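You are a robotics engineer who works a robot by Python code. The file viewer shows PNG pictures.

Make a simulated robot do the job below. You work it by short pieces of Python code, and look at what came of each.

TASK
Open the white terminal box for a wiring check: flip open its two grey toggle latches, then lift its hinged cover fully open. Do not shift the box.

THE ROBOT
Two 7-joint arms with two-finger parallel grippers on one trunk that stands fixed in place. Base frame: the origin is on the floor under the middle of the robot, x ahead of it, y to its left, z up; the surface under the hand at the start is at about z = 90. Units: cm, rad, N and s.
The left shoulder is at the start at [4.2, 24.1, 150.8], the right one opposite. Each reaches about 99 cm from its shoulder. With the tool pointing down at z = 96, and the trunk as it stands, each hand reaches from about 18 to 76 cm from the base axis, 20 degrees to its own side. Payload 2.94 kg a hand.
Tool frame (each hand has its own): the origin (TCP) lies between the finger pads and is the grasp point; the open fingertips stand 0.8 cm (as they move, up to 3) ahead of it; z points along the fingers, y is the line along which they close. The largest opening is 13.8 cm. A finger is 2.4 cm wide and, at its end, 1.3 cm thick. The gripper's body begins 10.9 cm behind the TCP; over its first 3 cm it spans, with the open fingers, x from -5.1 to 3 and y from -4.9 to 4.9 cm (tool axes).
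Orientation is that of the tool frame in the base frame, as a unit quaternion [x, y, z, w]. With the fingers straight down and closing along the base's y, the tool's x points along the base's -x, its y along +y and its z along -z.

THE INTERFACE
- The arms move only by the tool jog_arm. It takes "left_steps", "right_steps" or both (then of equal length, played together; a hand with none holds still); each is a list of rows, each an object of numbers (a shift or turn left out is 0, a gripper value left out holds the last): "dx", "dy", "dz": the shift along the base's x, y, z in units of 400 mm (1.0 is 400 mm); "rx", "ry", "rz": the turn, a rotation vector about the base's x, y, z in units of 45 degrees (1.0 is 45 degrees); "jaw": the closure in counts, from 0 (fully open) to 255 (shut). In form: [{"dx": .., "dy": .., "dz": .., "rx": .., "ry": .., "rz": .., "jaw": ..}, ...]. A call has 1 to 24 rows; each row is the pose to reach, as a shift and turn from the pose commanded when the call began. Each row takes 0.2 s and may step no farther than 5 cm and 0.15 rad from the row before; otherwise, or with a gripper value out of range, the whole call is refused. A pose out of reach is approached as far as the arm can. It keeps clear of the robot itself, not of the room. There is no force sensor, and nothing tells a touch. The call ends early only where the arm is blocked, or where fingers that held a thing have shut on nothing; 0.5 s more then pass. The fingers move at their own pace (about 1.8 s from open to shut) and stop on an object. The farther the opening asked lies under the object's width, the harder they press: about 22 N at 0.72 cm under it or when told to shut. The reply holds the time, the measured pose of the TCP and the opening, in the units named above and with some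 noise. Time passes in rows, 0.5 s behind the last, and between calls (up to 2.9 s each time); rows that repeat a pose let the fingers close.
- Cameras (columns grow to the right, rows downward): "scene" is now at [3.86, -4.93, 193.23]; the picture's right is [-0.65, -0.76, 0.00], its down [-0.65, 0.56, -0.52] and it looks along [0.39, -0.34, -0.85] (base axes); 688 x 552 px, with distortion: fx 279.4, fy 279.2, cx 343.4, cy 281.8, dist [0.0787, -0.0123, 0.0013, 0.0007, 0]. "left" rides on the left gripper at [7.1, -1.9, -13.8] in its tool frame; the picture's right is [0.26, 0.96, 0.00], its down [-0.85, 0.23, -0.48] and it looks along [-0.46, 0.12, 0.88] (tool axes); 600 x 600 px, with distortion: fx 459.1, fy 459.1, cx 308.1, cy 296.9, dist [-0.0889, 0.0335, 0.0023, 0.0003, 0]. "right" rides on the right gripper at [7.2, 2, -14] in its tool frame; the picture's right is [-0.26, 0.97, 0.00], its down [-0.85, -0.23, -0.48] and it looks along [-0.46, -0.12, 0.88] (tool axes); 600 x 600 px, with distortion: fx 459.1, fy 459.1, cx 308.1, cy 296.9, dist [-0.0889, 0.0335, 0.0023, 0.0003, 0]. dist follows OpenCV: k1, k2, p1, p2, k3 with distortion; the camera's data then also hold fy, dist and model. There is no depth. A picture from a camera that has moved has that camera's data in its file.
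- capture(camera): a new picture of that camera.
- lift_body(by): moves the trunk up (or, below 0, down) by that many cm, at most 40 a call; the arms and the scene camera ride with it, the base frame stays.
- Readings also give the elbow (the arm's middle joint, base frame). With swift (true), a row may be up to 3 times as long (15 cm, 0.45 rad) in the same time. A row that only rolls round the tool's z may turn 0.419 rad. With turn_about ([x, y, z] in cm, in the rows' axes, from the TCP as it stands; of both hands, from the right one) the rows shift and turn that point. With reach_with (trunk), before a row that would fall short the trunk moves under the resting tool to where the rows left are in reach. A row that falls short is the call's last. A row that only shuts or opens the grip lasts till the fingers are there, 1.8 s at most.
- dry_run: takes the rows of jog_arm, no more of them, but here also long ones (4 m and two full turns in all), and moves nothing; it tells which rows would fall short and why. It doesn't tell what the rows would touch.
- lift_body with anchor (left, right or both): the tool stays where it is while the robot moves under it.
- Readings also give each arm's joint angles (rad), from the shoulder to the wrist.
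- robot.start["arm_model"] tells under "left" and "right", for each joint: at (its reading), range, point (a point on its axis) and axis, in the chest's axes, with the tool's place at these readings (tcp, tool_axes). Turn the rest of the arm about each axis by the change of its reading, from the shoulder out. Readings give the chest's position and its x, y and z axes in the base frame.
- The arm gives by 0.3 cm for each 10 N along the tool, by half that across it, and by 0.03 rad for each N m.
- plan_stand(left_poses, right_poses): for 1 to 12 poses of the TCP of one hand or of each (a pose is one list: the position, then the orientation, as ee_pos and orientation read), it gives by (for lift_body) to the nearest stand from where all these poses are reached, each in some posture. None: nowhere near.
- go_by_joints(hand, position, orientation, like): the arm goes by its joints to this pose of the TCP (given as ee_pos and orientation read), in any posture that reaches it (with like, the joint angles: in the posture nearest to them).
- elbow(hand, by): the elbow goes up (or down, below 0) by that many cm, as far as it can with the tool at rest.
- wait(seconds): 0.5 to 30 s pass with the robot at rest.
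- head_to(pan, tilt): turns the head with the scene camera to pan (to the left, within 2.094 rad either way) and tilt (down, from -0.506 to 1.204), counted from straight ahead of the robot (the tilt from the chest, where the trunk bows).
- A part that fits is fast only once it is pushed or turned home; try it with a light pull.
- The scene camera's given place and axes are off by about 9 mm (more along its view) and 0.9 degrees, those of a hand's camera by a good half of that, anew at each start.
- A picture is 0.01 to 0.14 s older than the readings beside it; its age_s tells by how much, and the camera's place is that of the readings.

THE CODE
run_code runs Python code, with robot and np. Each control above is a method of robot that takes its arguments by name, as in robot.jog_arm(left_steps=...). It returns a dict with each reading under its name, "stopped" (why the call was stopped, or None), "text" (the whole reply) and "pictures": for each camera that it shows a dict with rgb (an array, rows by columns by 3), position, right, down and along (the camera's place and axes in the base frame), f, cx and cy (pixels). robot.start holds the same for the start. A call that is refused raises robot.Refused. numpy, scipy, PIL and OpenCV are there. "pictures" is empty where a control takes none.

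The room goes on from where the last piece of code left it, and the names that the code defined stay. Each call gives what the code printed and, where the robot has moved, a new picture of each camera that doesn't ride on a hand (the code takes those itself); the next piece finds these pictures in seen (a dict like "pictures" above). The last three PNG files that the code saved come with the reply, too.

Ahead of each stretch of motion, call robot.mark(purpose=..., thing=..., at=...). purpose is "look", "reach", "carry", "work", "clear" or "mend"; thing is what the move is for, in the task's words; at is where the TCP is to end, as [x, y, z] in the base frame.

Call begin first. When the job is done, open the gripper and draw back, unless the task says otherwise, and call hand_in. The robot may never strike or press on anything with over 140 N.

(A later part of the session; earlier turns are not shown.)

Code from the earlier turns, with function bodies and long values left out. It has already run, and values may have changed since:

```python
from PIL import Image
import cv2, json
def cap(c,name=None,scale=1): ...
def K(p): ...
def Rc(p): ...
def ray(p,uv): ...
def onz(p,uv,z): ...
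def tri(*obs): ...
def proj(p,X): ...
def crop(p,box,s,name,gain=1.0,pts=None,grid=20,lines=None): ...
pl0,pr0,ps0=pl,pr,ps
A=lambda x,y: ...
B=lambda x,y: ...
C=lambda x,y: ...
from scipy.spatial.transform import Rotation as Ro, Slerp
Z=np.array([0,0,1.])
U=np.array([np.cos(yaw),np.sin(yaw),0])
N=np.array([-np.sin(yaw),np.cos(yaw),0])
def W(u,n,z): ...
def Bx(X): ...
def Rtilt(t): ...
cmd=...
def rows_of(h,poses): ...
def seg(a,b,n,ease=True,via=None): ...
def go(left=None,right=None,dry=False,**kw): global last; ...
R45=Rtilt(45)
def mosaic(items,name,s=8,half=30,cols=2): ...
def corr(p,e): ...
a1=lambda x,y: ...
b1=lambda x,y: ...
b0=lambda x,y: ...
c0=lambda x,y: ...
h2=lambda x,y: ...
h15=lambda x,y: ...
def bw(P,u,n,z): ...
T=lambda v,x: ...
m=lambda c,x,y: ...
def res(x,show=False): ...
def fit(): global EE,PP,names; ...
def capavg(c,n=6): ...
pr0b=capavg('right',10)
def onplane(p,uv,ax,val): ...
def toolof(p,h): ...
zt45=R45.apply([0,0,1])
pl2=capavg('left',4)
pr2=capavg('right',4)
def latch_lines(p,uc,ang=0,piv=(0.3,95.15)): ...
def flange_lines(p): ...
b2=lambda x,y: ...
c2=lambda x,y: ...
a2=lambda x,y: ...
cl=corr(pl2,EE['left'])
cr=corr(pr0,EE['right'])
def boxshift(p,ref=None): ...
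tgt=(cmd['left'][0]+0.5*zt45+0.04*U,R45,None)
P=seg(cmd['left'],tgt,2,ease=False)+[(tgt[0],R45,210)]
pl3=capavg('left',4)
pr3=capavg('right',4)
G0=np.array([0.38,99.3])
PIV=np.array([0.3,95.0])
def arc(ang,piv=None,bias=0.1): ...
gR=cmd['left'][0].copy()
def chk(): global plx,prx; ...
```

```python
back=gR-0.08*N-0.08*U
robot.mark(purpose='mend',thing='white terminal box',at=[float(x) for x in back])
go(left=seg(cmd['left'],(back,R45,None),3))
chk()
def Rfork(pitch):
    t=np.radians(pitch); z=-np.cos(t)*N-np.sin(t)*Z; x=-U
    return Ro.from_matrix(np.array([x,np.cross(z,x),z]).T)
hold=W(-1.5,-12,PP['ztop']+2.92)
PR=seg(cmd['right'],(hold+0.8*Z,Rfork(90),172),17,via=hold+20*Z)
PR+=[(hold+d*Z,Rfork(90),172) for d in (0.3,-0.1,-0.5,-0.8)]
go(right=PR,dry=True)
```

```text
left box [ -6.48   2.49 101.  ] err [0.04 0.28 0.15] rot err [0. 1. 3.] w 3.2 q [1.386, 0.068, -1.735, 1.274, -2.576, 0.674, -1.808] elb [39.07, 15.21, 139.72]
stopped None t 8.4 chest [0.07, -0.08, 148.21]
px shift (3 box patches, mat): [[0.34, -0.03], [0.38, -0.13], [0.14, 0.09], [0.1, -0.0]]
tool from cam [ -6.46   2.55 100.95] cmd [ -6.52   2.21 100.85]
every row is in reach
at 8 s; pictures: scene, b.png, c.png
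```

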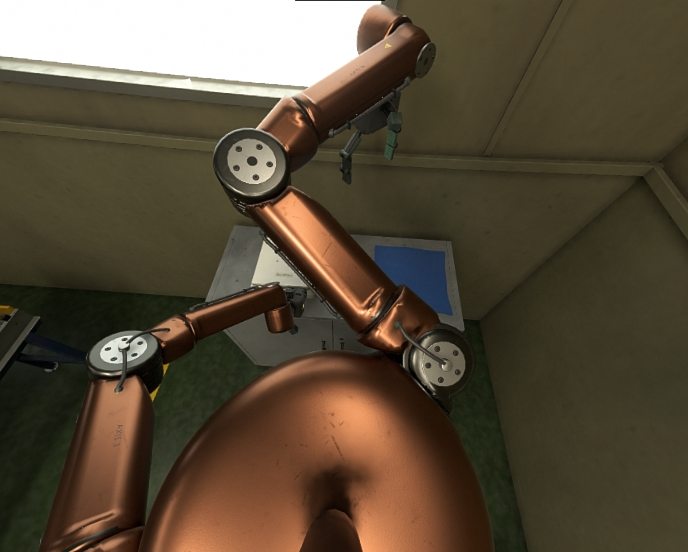

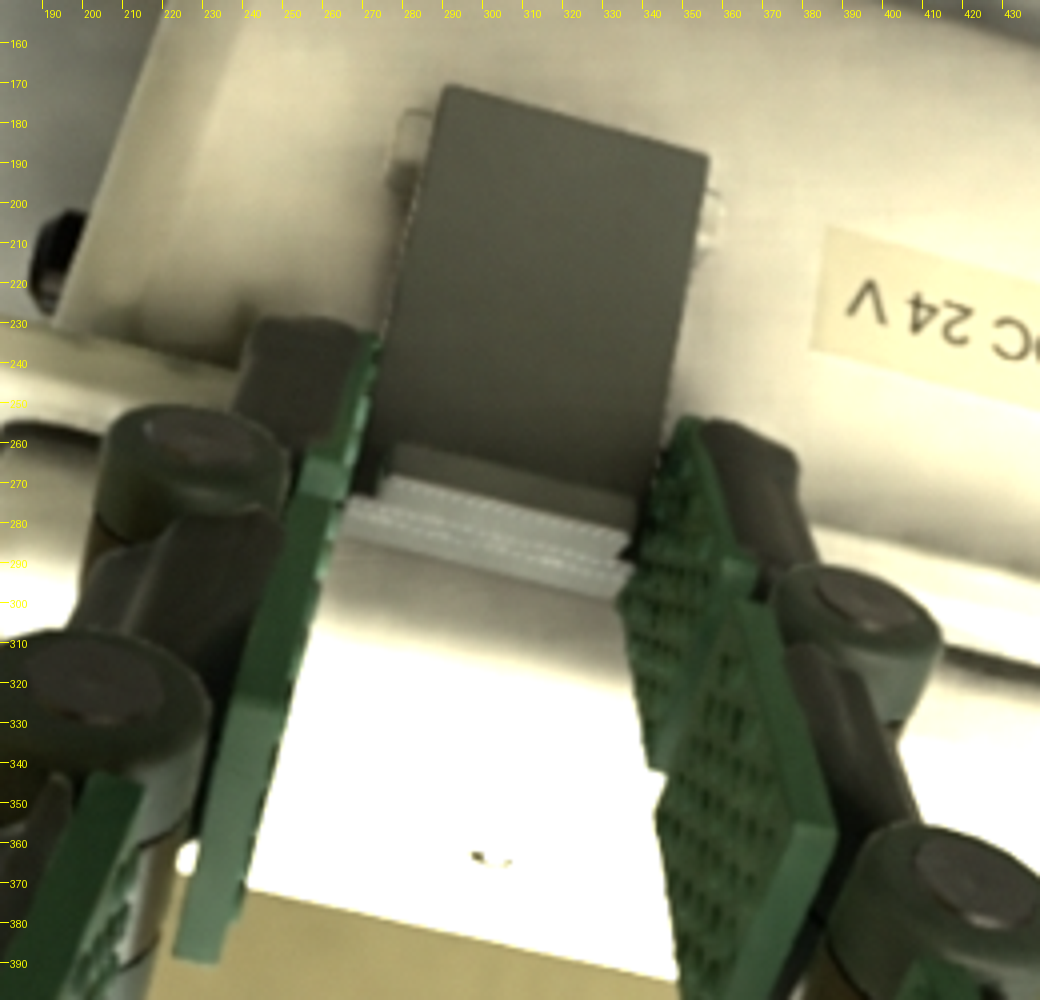

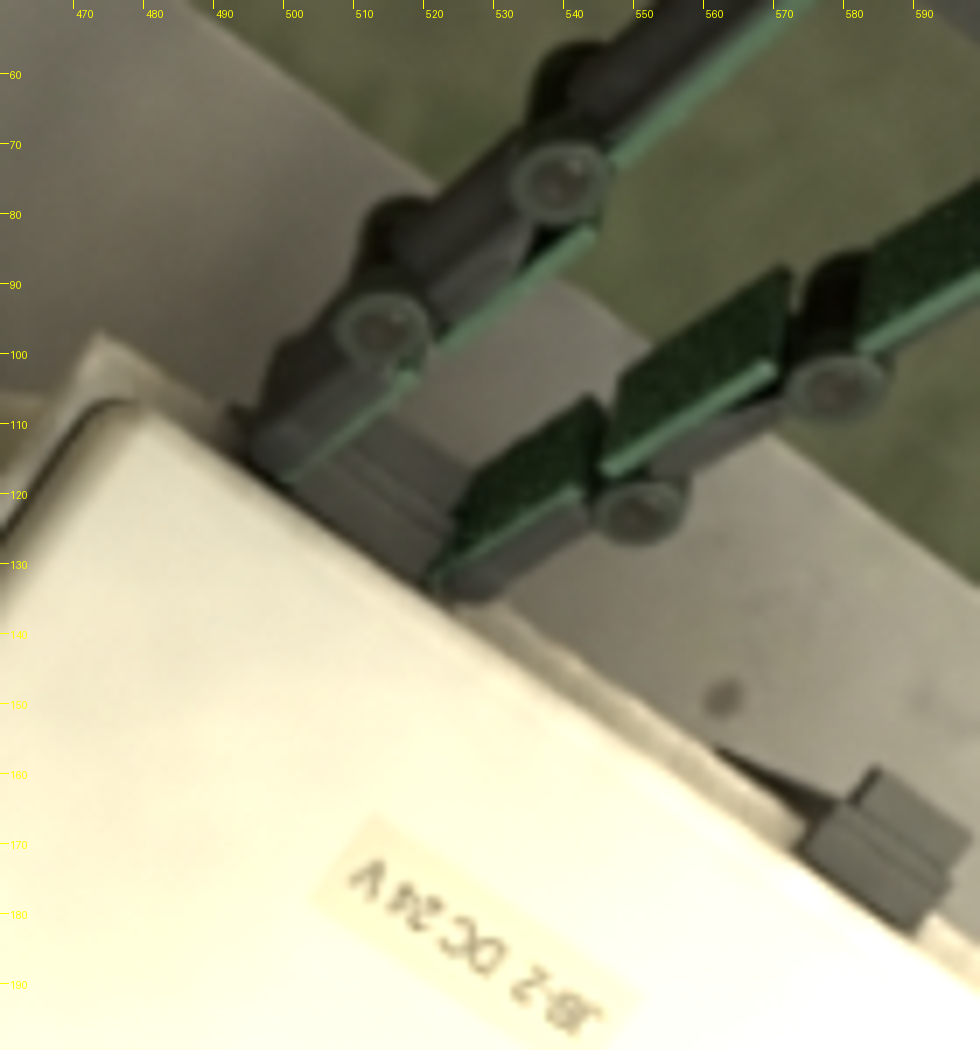

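```python
pl4=plx
robot.mark(purpose='reach',thing='white terminal box (steady it)',at=[float(x) for x in PR[-1][0]])
go(right=PR)
pl5=capavg('left',4); pr5=capavg('right',4)
def full(p,name,g=1.5,s=1.6):
    im=Image.fromarray(np.clip(p['rgb']*g,0,255).astype(np.uint8)); im.resize((int(im.width*s),int(im.height*s)),Image.LANCZOS).save(name+'.png')
full(pl5,'a');full(pr5,'b',1.1)
print(Bx(toolof(pr5,'right')[0]),Bx(cmd['right'][0]))
```

```text
right box [ -1.68 -12.07 103.99] err [-0.18 -0.07  0.9 ] rot err [-1.  2.  0.] w 4.58 q [1.468, -0.155, 2.08, 1.288, 1.714, 1.246, 1.428] elb [38.85, -12.5, 141.0]
stopped None t 13.3 chest [-0.11, 0.04, 148.34]
[ -1.59 -11.97 103.97] [ -1.5  -12.   103.09]
at 13 s; pictures: scene, a.png, b.png
```

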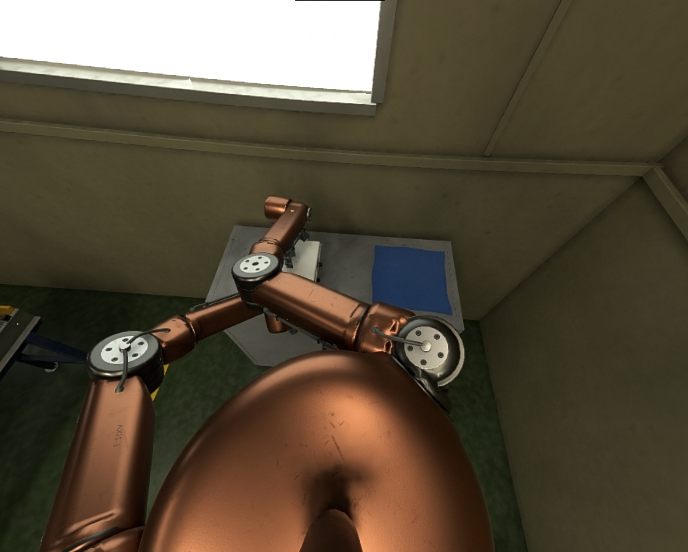

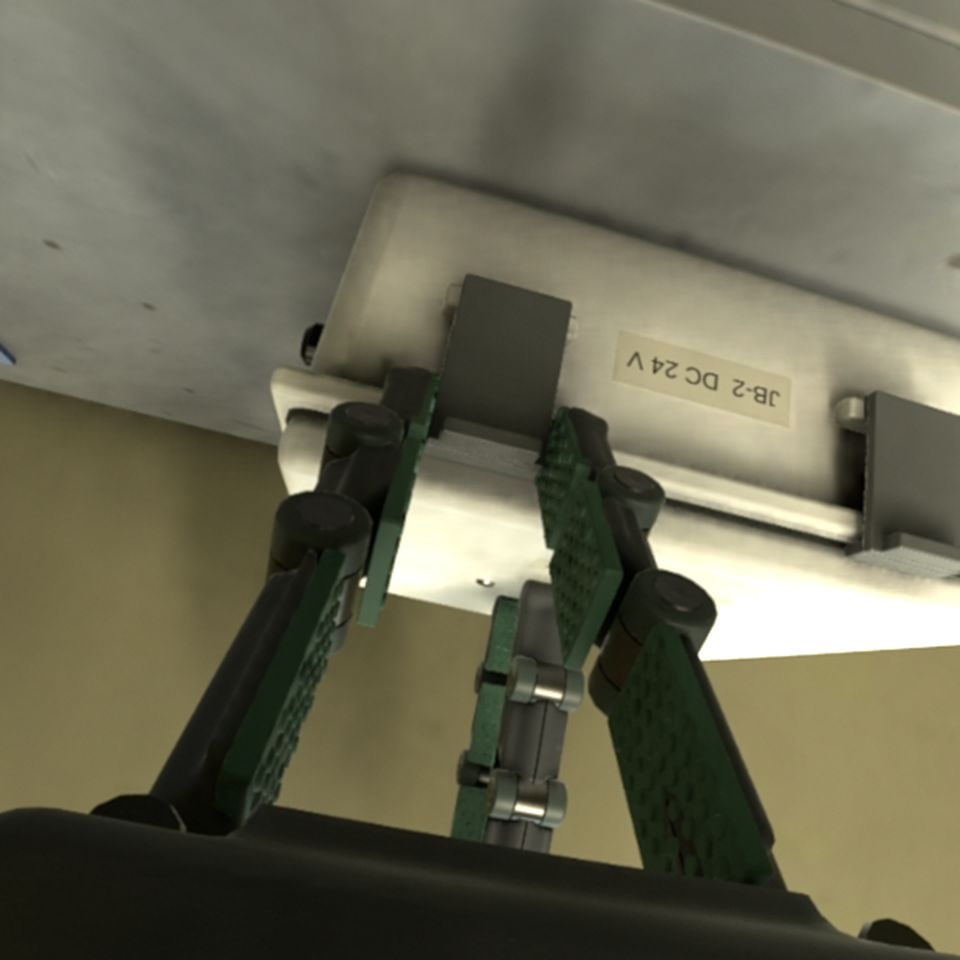

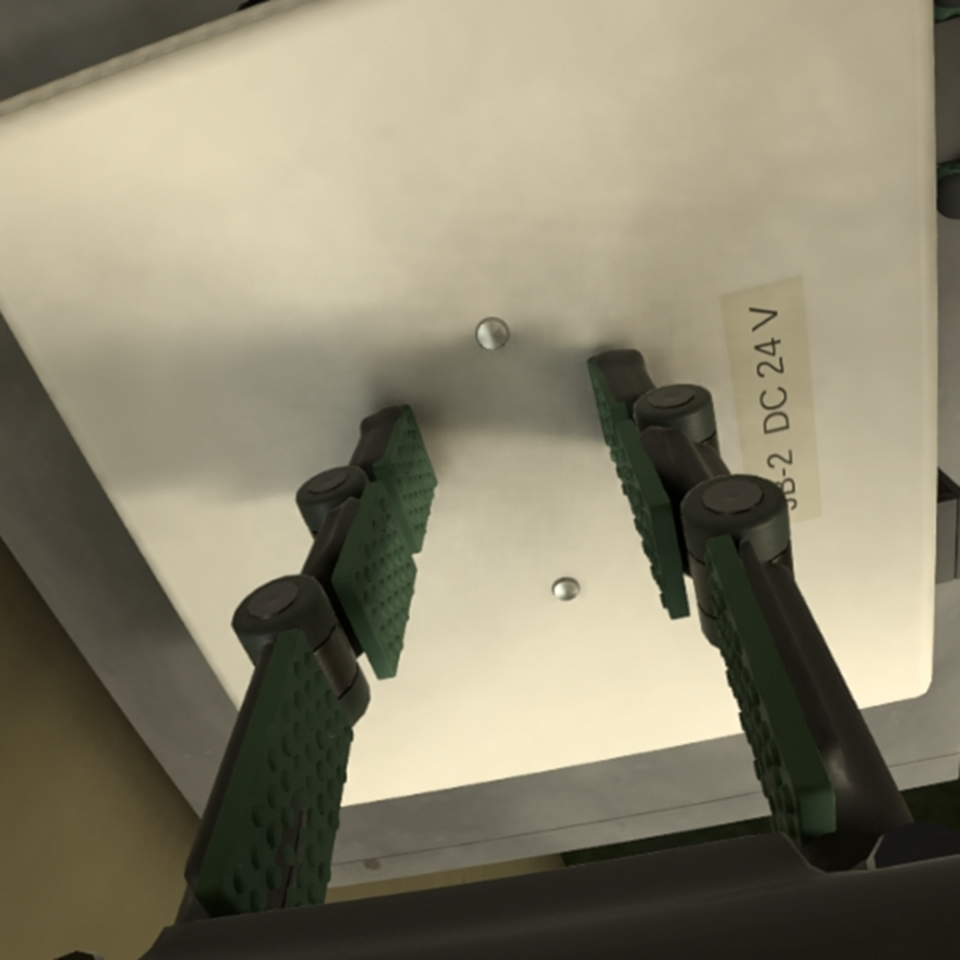

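```python
robot.mark(purpose='work',thing='right grey toggle latch',at=[float(x) for x in gR+arc(80)])
go(left=[(gR+arc(a,bias=0.05),R45,None) for a in (3,8,13,18)])
pl6=capavg('left',4); pr6=capavg('right',4)
full(pl6,'a');full(pr6,'b',1.1)
print(Bx(toolof(pl6,'left')[0]),Bx(cmd['left'][0]),Bx(last['right_ee_pos']))
```

```text
left box [ -6.45   3.62 100.7 ] err [-0.01  0.02  0.13] rot err [-6. -3.  2.] w 3.2 q [1.365, 0.087, -1.731, 1.319, -2.63, 0.695, -1.775] elb [39.24, 16.12, 139.0]
stopped None t 14.5 chest [-0.09, 0.03, 148.34]
[ -6.43   3.69 100.49] [ -6.44   3.6  100.57] [ -1.67 -12.09 103.99]
at 15 s; pictures: scene, a.png, b.png
```

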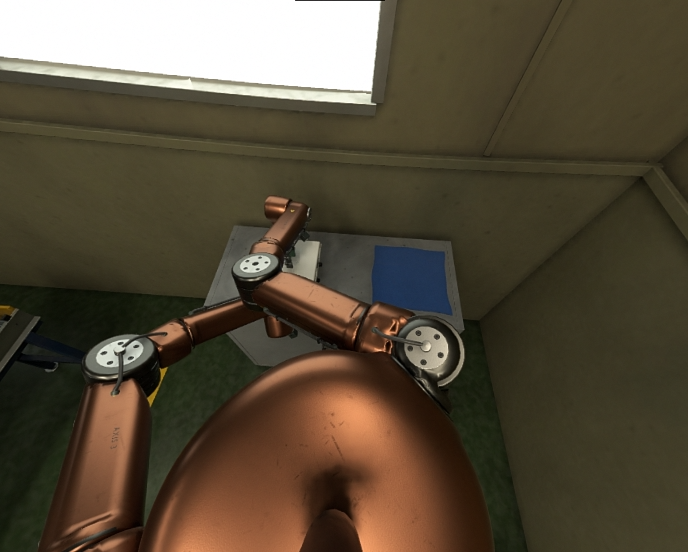

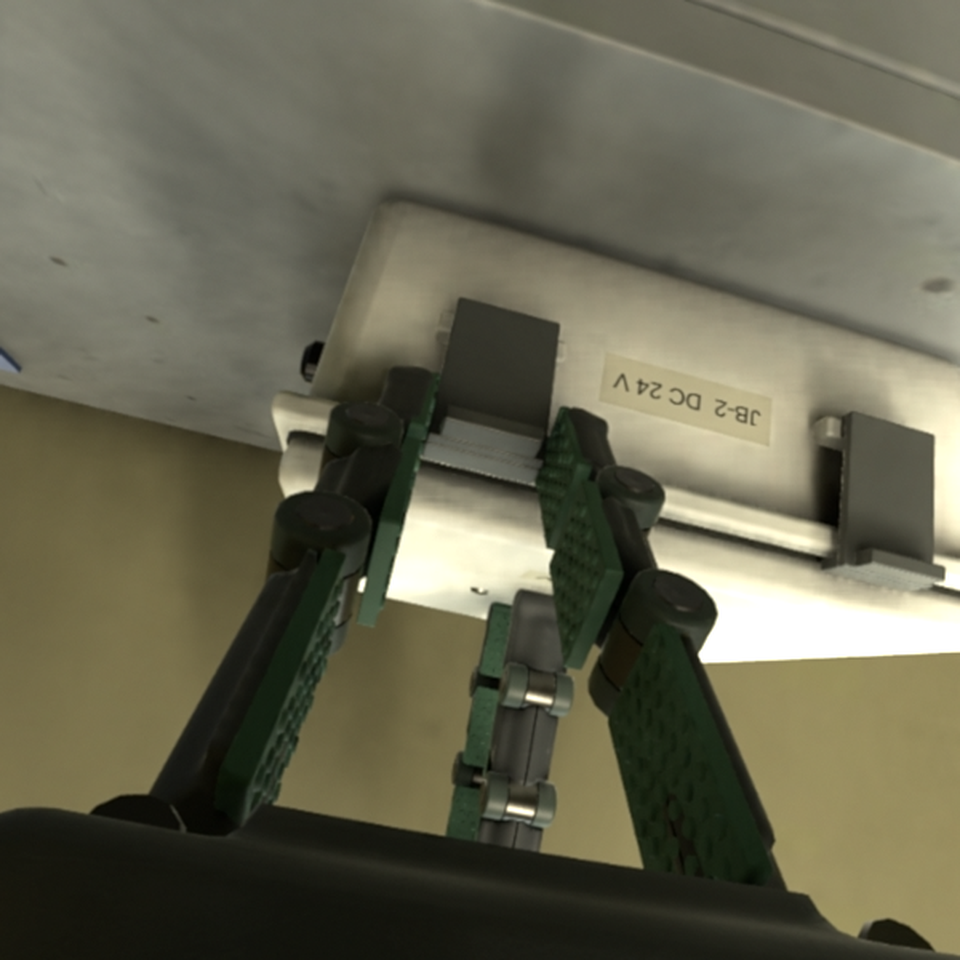

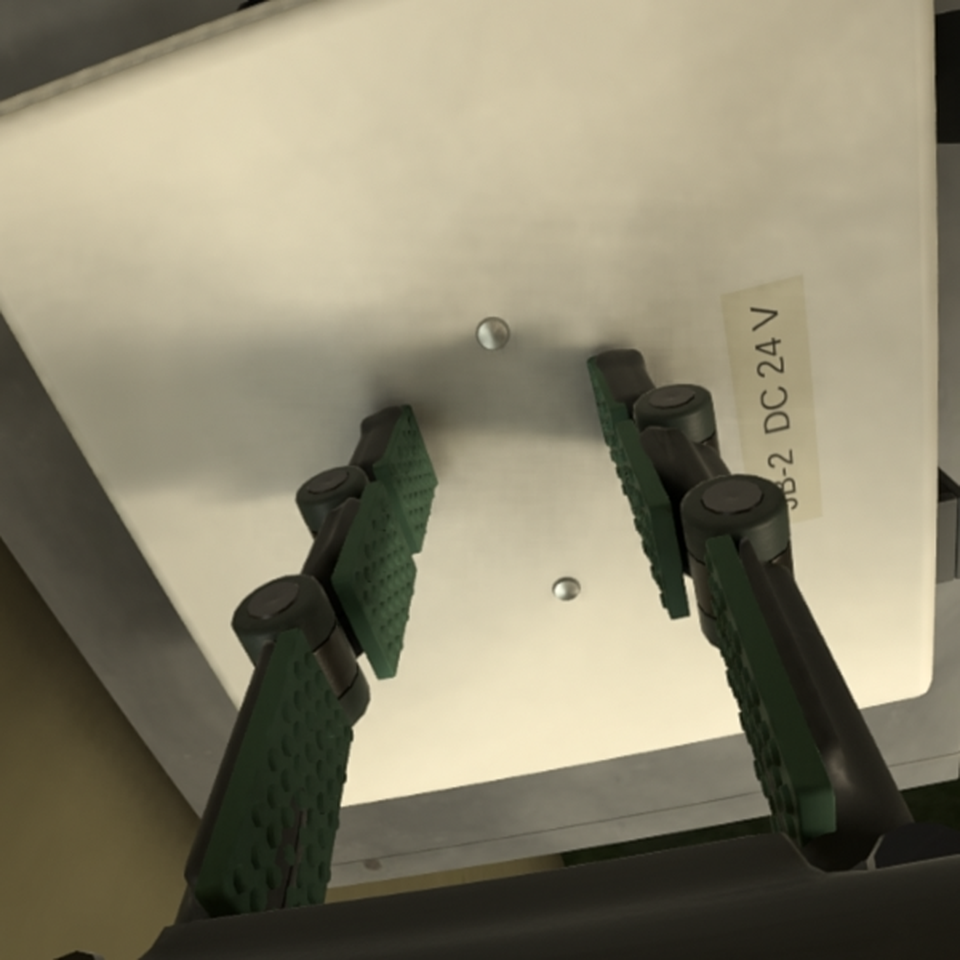

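```python
go(left=[(gR+arc(a,bias=0.05),R45,None) for a in (26,36,46,56,64)])
pl7=capavg('left',4); pr7=capavg('right',4)
def latch_lines(p,uc,ang=0,piv=(0.3,95.0)):
    prof=np.array([(0.05,94.65),(0.58,94.65),(0.58,99.69),(-0.52,99.69),(-0.52,99.3),(0.05,99.3),(0.05,94.65)])-[0,0.14]
    tab=np.array([(0.58,99.34),(1.48,99.34),(1.48,99.69),(0.58,99.69)])-[0,0.14]
    a=np.radians(ang); M=np.array([[np.cos(a),np.sin(a)],[-np.sin(a),np.cos(a)]])
    L=[]
    for pr_,w in((prof,1.555),(tab,1.254)):
        q=(pr_-piv)@M.T+piv
        for s in(-1,1): L.append(proj(p,[W(uc+s*w,n,z) for n,z in q]))
        for n,z in q[0:4]: L.append(proj(p,[W(uc-w,n,z),W(uc+w,n,z)]))
    return L
c=corr(pl7,EE['left'])
crop(pl7,(150,150,450,420),4,'a',2.2,lines=latch_lines(c,-PP['lu'],64)+flange_lines(c))
crop(pl7,(150,150,450,420),4,'b',2.2)
full(pr7,'c',1.1)
print(Bx(toolof(pl7,'left')[0]),Bx(cmd['left'][0]),Bx(last['right_ee_pos']))
```

```text
left box [-6.47  6.1  98.5 ] err [-0.03  0.03  0.15] rot err [-9. -3. -2.] w 3.2 q [1.309, 0.112, -1.744, 1.382, -2.726, 0.731, -1.724] elb [39.13, 17.67, 137.48]
stopped None t 16.7 chest [0.01, -0.06, 148.16]
[-6.49  6.1  98.41] [-6.44  6.07 98.35] [ -1.59 -12.2  103.79]
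at 17 s; pictures: scene, a.png, b.png, c.png
```

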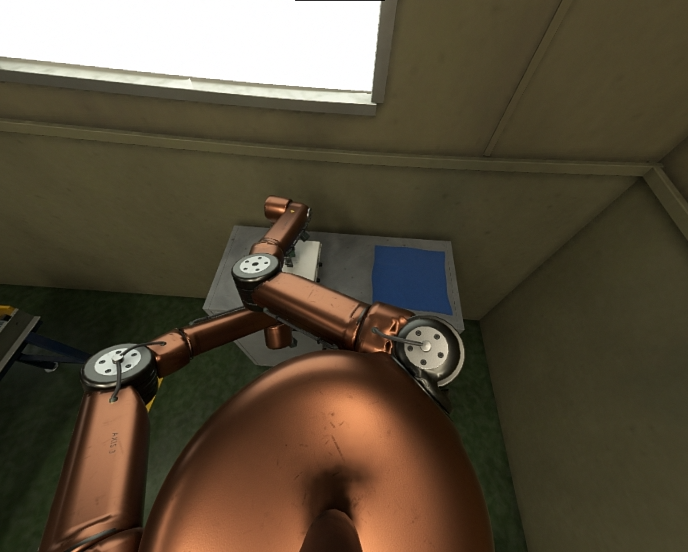

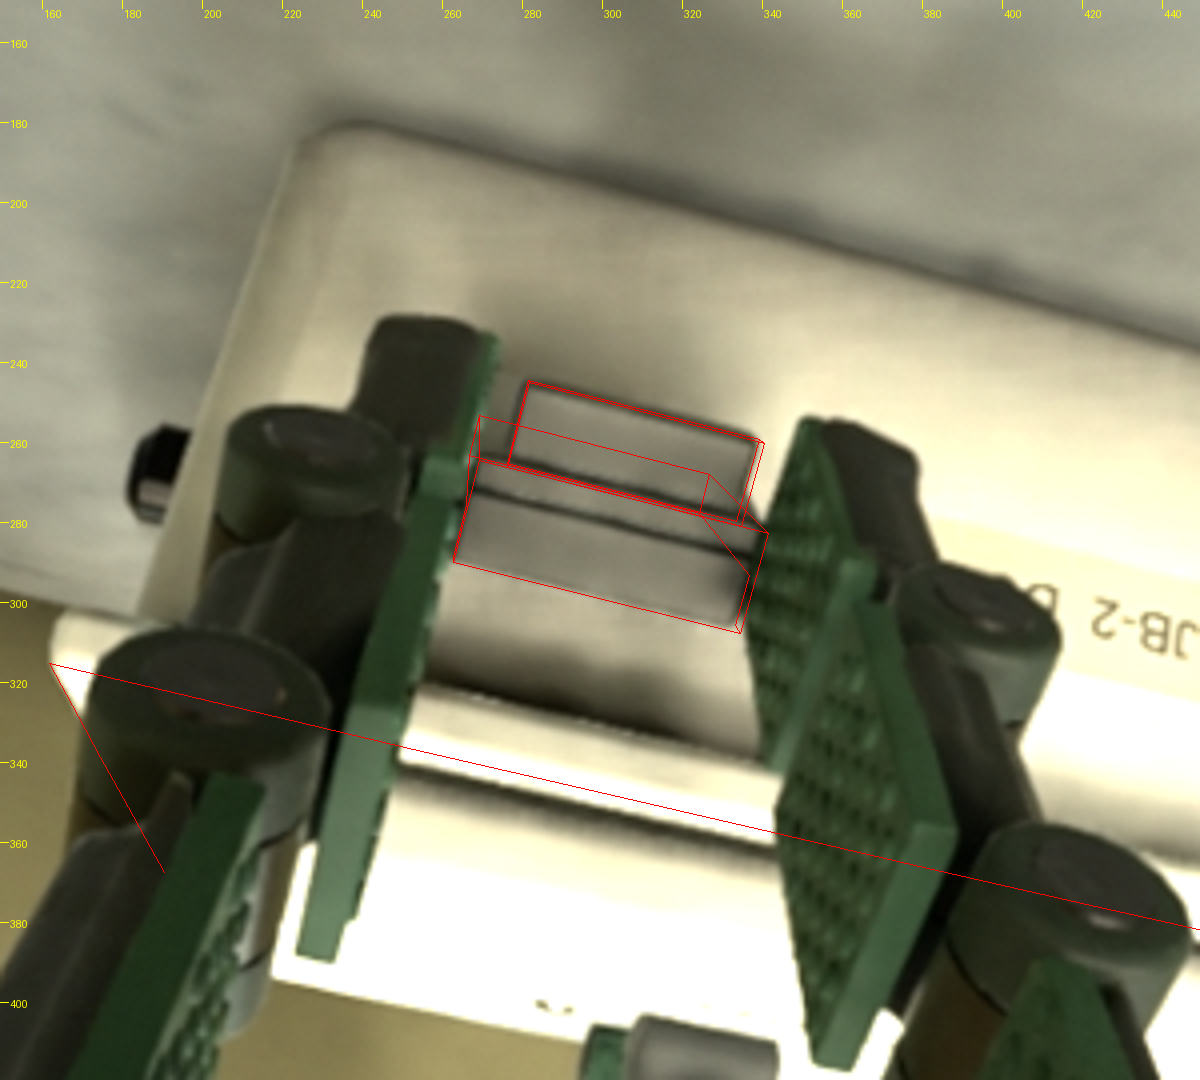

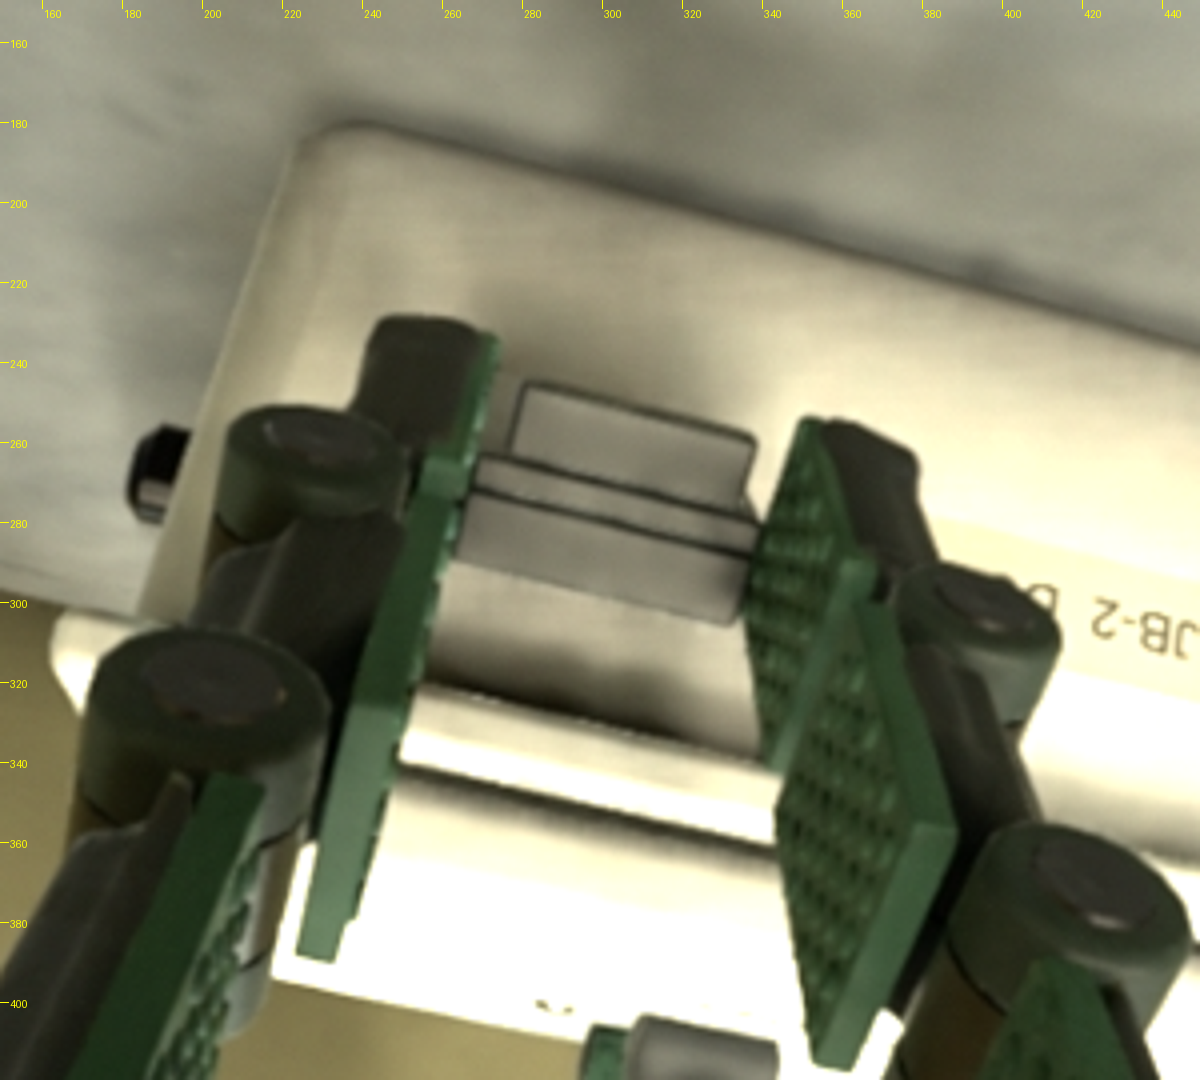

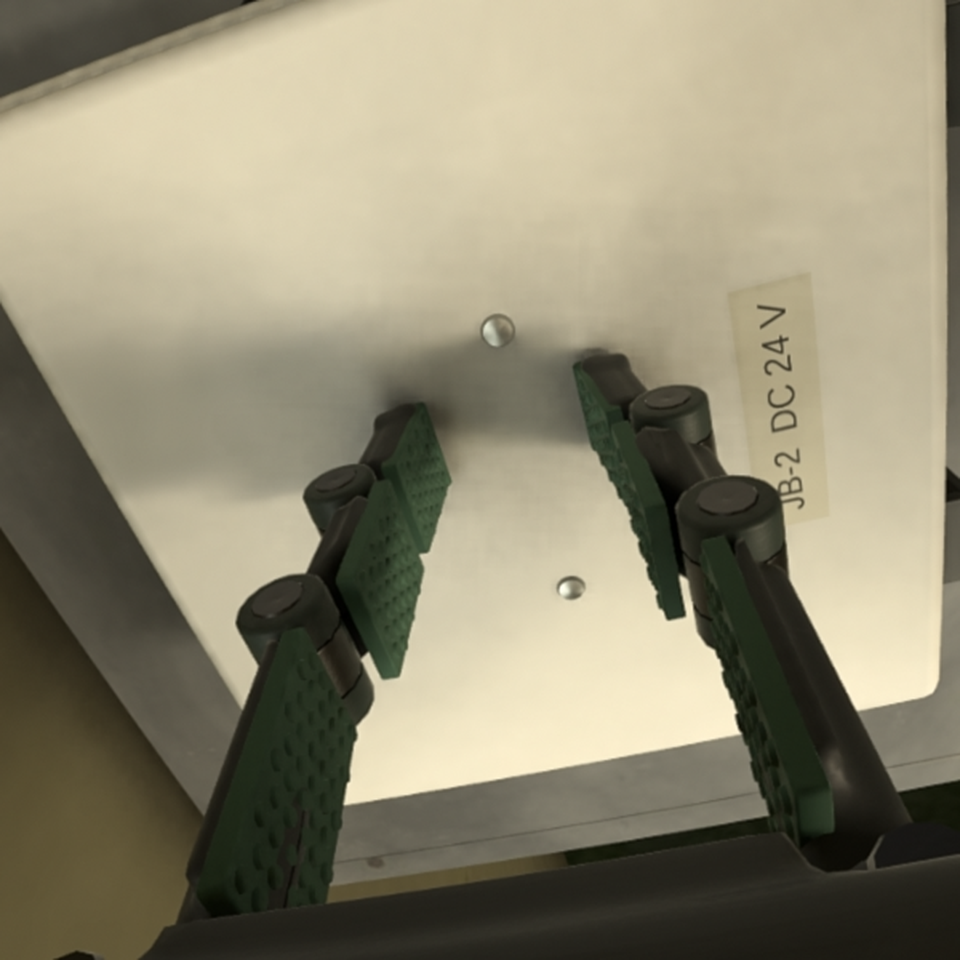

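```python
print(last['text'])
go(left=[(gR+arc(a,bias=0.02),R45,None) for a in (72,81,88)])
pl8=capavg('left',4); pr8=capavg('right',4)
c=corr(pl8,EE['left'])
crop(pl8,(150,170,450,440),4,'a',2.0,lines=latch_lines(c,-PP['lu'],88)+flange_lines(c))
full(pr8,'c',1.1)
print(Bx(toolof(pl8,'left')[0]),Bx(cmd['left'][0]),Bx(last['right_ee_pos']),last['right_grip_width'])
```

```text
t: 16.7
left_ee_pos: [49.62, -23.38, 98.5]
left_orientation: [0.353, 0.852, -0.15, 0.356]
left_grip_width: 3.2
left_joint angles: [1.309, 0.112, -1.744, 1.382, -2.726, 0.731, -1.724]
left_elbow: [39.13, 17.67, 137.48]
right_ee_pos: [66.02, -32.87, 103.79]
right_orientation: [-0.382, 0.924, -0.002, 0.003]
right_grip_width: 4.45
right_joint angles: [1.468, -0.157, 2.08, 1.292, 1.717, 1.239, 1.426]
right_elbow: [38.76, -12.42, 141.16]
left joints allow a turn about the tool's z of: [1.047, -5.585]
trunk travel left (down, up): [-65.3, 8.1]
chest position: [0.01, -0.06, 148.16]
chest axes: [[1.0, 0.0001, -0.0011], [-0.0001, 1.0, -0.0003], [0.0011, 0.0003, 1.0]]
head pan, tilt: [-0.712, 1.023]
left box [-6.53  6.58 97.22] err [-0.09  0.08  0.6 ] rot err [-12.  -6.  -3.] w 3.2 q [1.279, 0.106, -1.752, 1.368, -2.763, 0.723, -1.712] elb [38.42, 17.91, 136.26]
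stopped None t 17.6 chest [-0.04, -0.02, 148.17]
[-6.44  6.58 97.27] [-6.44  6.49 96.62] [ -1.6  -12.15 103.79] 4.45
at 18 s; pictures: scene, a.png, c.png
```

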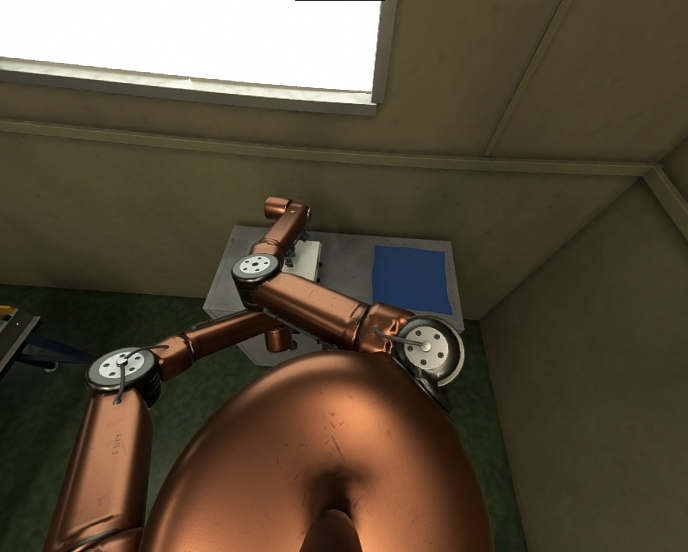

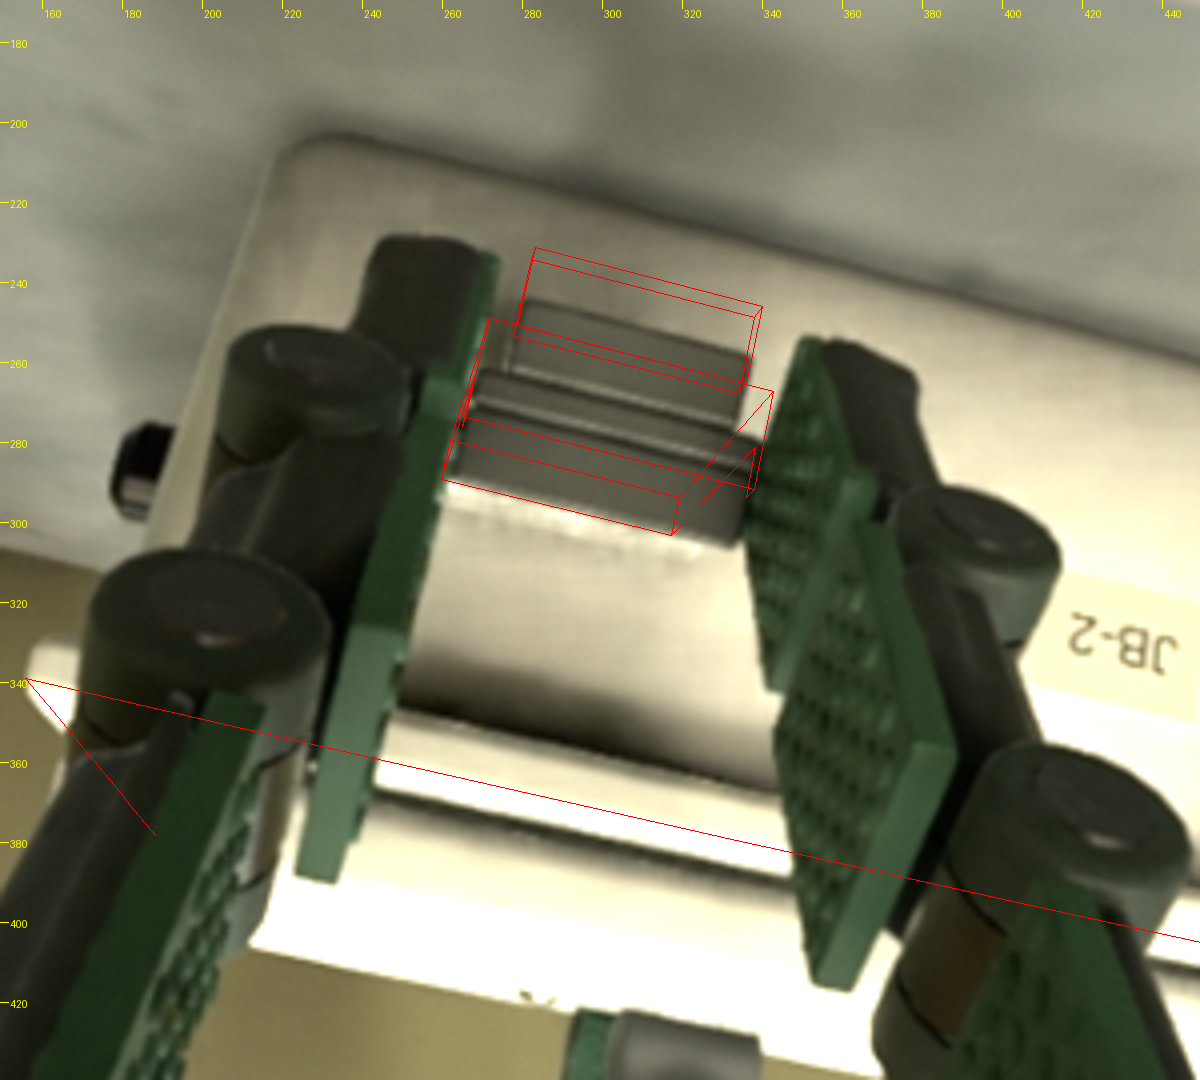

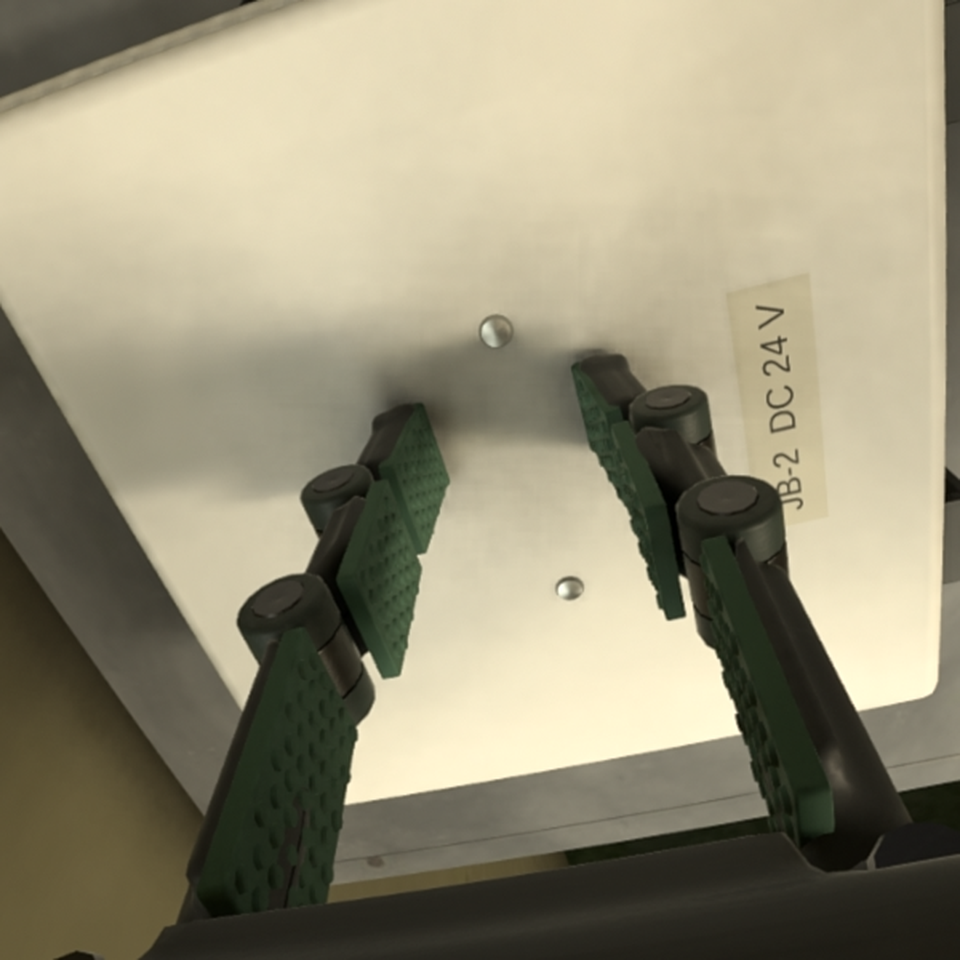

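```python
from scipy.interpolate import CubicSpline, PchipInterpolator
def spl(pts,n,ease=True):
    pts=np.array(pts); d=np.r_[0,np.cumsum(np.linalg.norm(np.diff(pts,axis=0),axis=1))]; cs=PchipInterpolator(d/d[-1],pts)
    s=np.arange(1,n+1)/n
    if ease: s=s*s*(3-2*s)
    return cs(s),s
rel=gR+arc(80,bias=0)
robot.mark(purpose='clear',thing='right grey toggle latch',at=[float(x) for x in rel])
go(left=[(rel,R45,None),(rel,R45,165)])
gL=gR+(2*PP['lu']-0.02)*U
robot.mark(purpose='reach',thing='left grey toggle latch',at=[float(x) for x in gL])
pts,_=spl([rel,W(-6.3,6.6,100.8),W(0,5.6,102.6),W(6.4,4.0,102.3),gL],12)
go(left=[(p,R45,None) for p in pts])
pl9=capavg('left',4); pr9=capavg('right',4)
c=corr(pl9,EE['left'])
crop(pl9,(0,60,450,420),3,'a',1.6,lines=latch_lines(c,PP['lu'],0)+flange_lines(c))
full(pr9,'c',1.1)
print(Bx(toolof(pl9,'left')[0]),Bx(cmd['left'][0]),Bx(last['right_ee_pos']),last['right_grip_width'])
```

```text
left box [-6.44  6.72 97.28] err [0.01 0.26 0.06] rot err [-6. -1. -1.] w 4.9 q [1.288, 0.11, -1.754, 1.375, -2.747, 0.723, -1.716] elb [39.03, 18.01, 136.46]
stopped None t 18.8 chest [-0.02, -0.05, 148.16]
left box [  6.65   2.34 101.09] err [0.14 0.04 0.24] rot err [-6. -1. -1.] w 4.9 q [1.442, 0.23, -1.871, 1.19, -2.44, 0.384, -1.892] elb [41.15, 20.64, 143.06]
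stopped None t 21.7 chest [-0.02, -0.05, 148.16]
[  6.72   2.45 101.07] [  6.5    2.29 100.85] [ -1.59 -12.15 103.78] 4.45
at 22 s; pictures: scene, a.png, c.png
```

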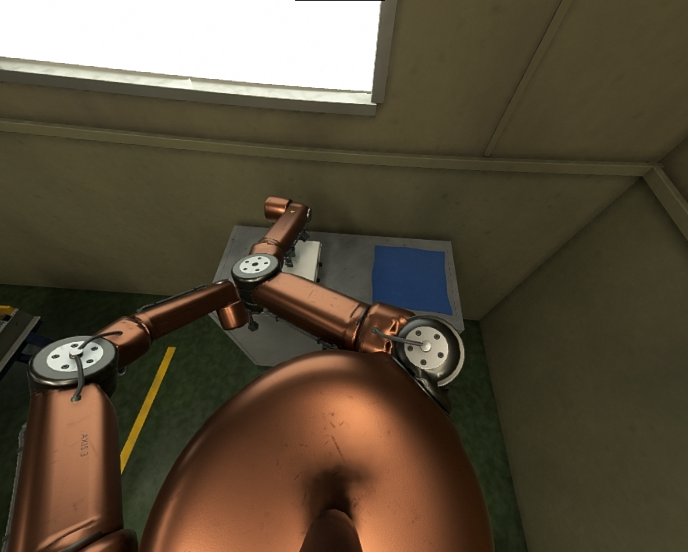

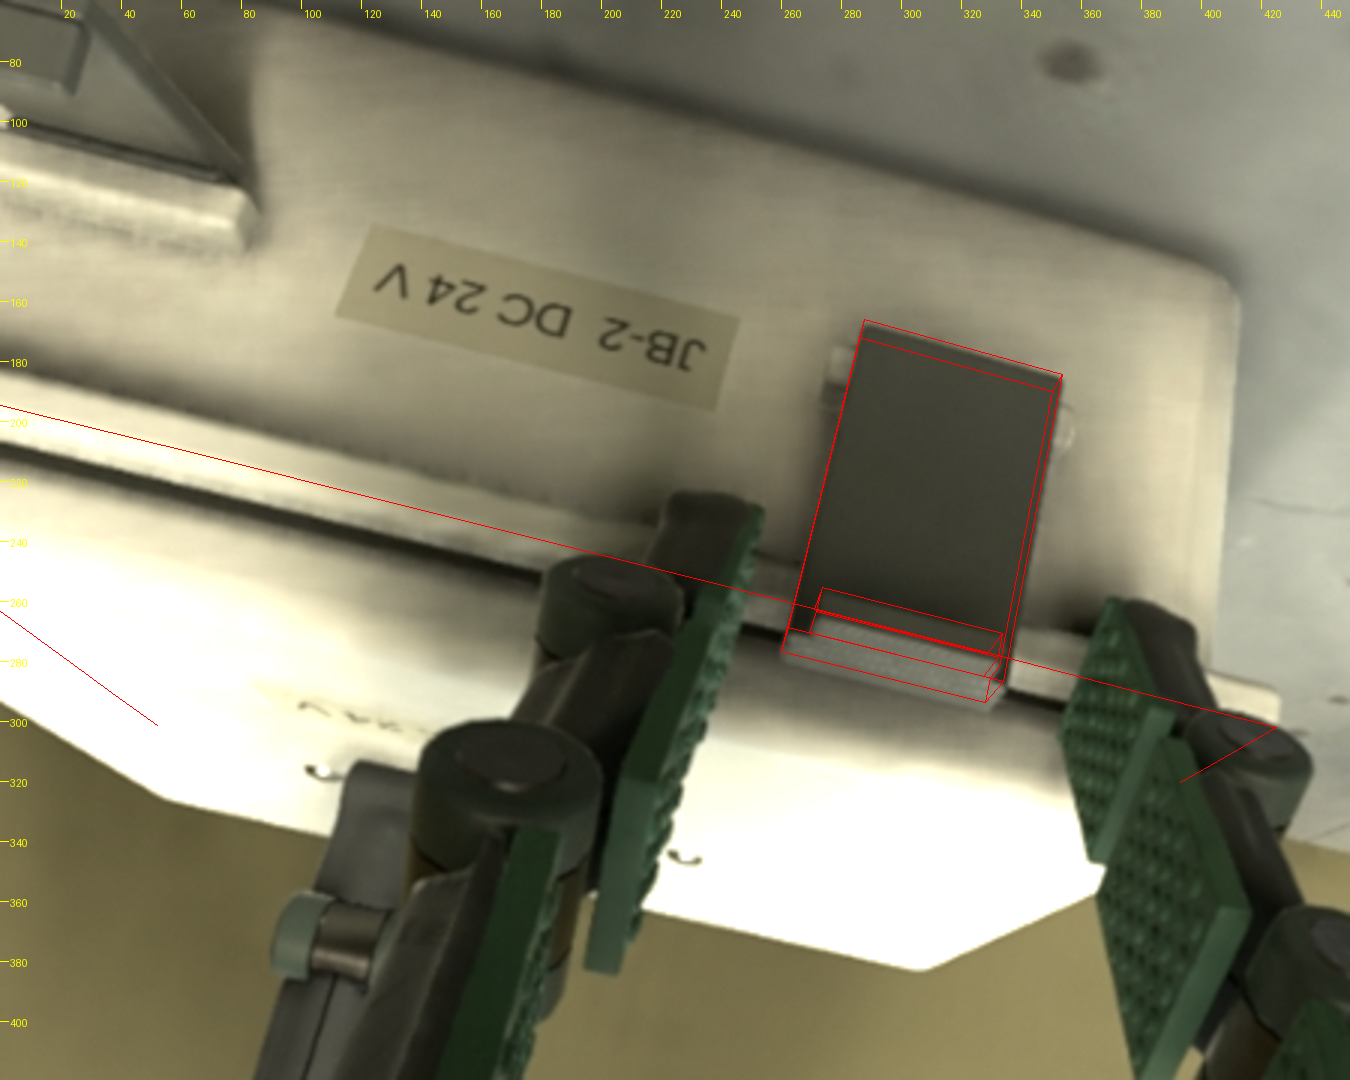

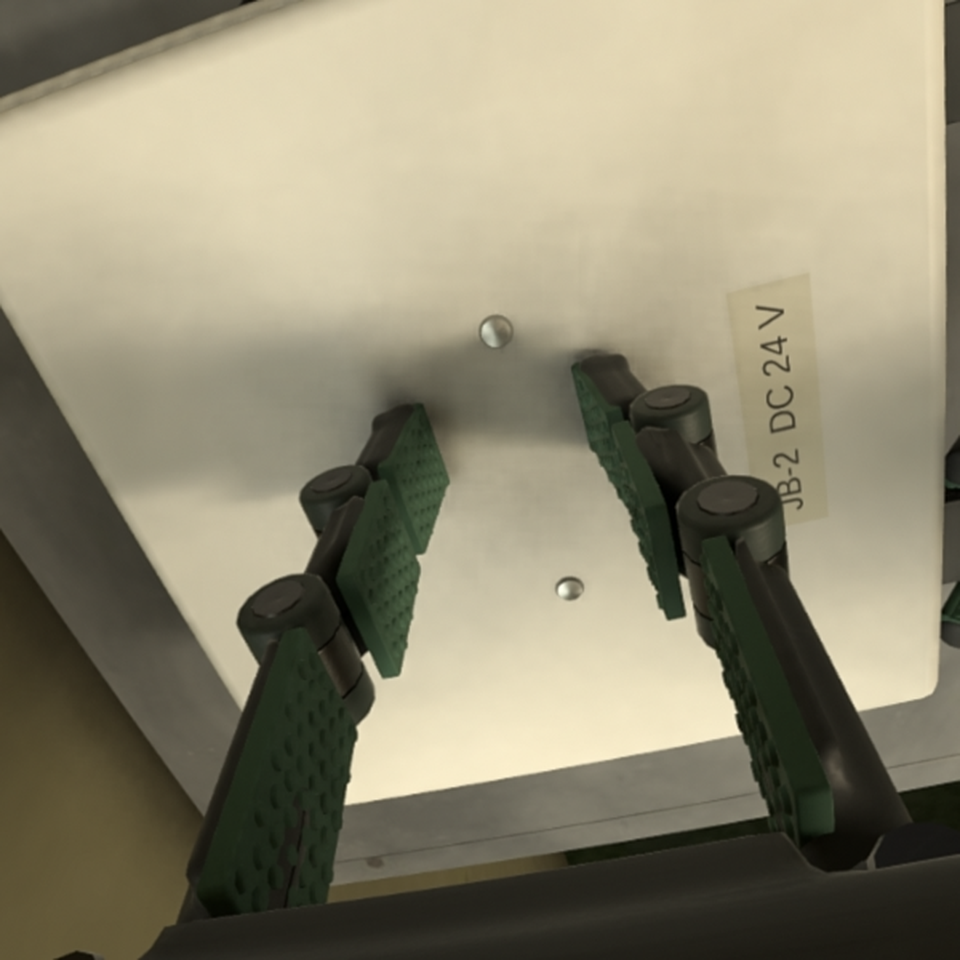

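```python
gL=gL-0.2*U-0.08*Z
robot.mark(purpose='reach',thing='left grey toggle latch',at=[float(x) for x in gL])
r=go(left=[(gL,R45,185),(gL,R45,210)])
pl10=capavg('left',2)
if 3.0<r['left_grip_width']<3.4:
    robot.mark(purpose='work',thing='left grey toggle latch',at=[float(x) for x in gL+arc(80)])
    go(left=[(gL+arc(a,bias=0.0),R45,None) for a in (3,8,14)])
pl11=capavg('left',4); pr11=capavg('right',4)
c=corr(pl11,EE['left'])
crop(pl11,(0,60,450,420),3,'a',1.6,lines=latch_lines(c,PP['lu'],14)+flange_lines(c))
full(pr11,'c',1.1)
print(Bx(toolof(pl11,'left')[0]),Bx(cmd['left'][0]),Bx(last['right_ee_pos']),last['right_grip_width'])
```

```text
left box [  6.38   2.47 100.92] err [0.08 0.17 0.15] rot err [-6. -3.  2.] w 3.22 q [1.435, 0.229, -1.861, 1.196, -2.457, 0.4, -1.885] elb [41.01, 20.59, 142.62]
stopped None t 23.0 chest [-0.04, 0.13, 148.17]
left box [  6.46   3.23 100.88] err [ 0.16 -0.11  0.25] rot err [-14. -11.   2.] w 3.22 q [1.408, 0.255, -1.829, 1.239, -2.522, 0.429, -1.864] elb [40.72, 21.65, 142.06]
stopped None t 24.1 chest [-0.01, 0.09, 148.17]
[  6.48   3.31 100.72] [  6.3    3.33 100.63] [ -1.6  -12.16 103.78] 4.45
at 24 s; pictures: scene, a.png, c.png
```

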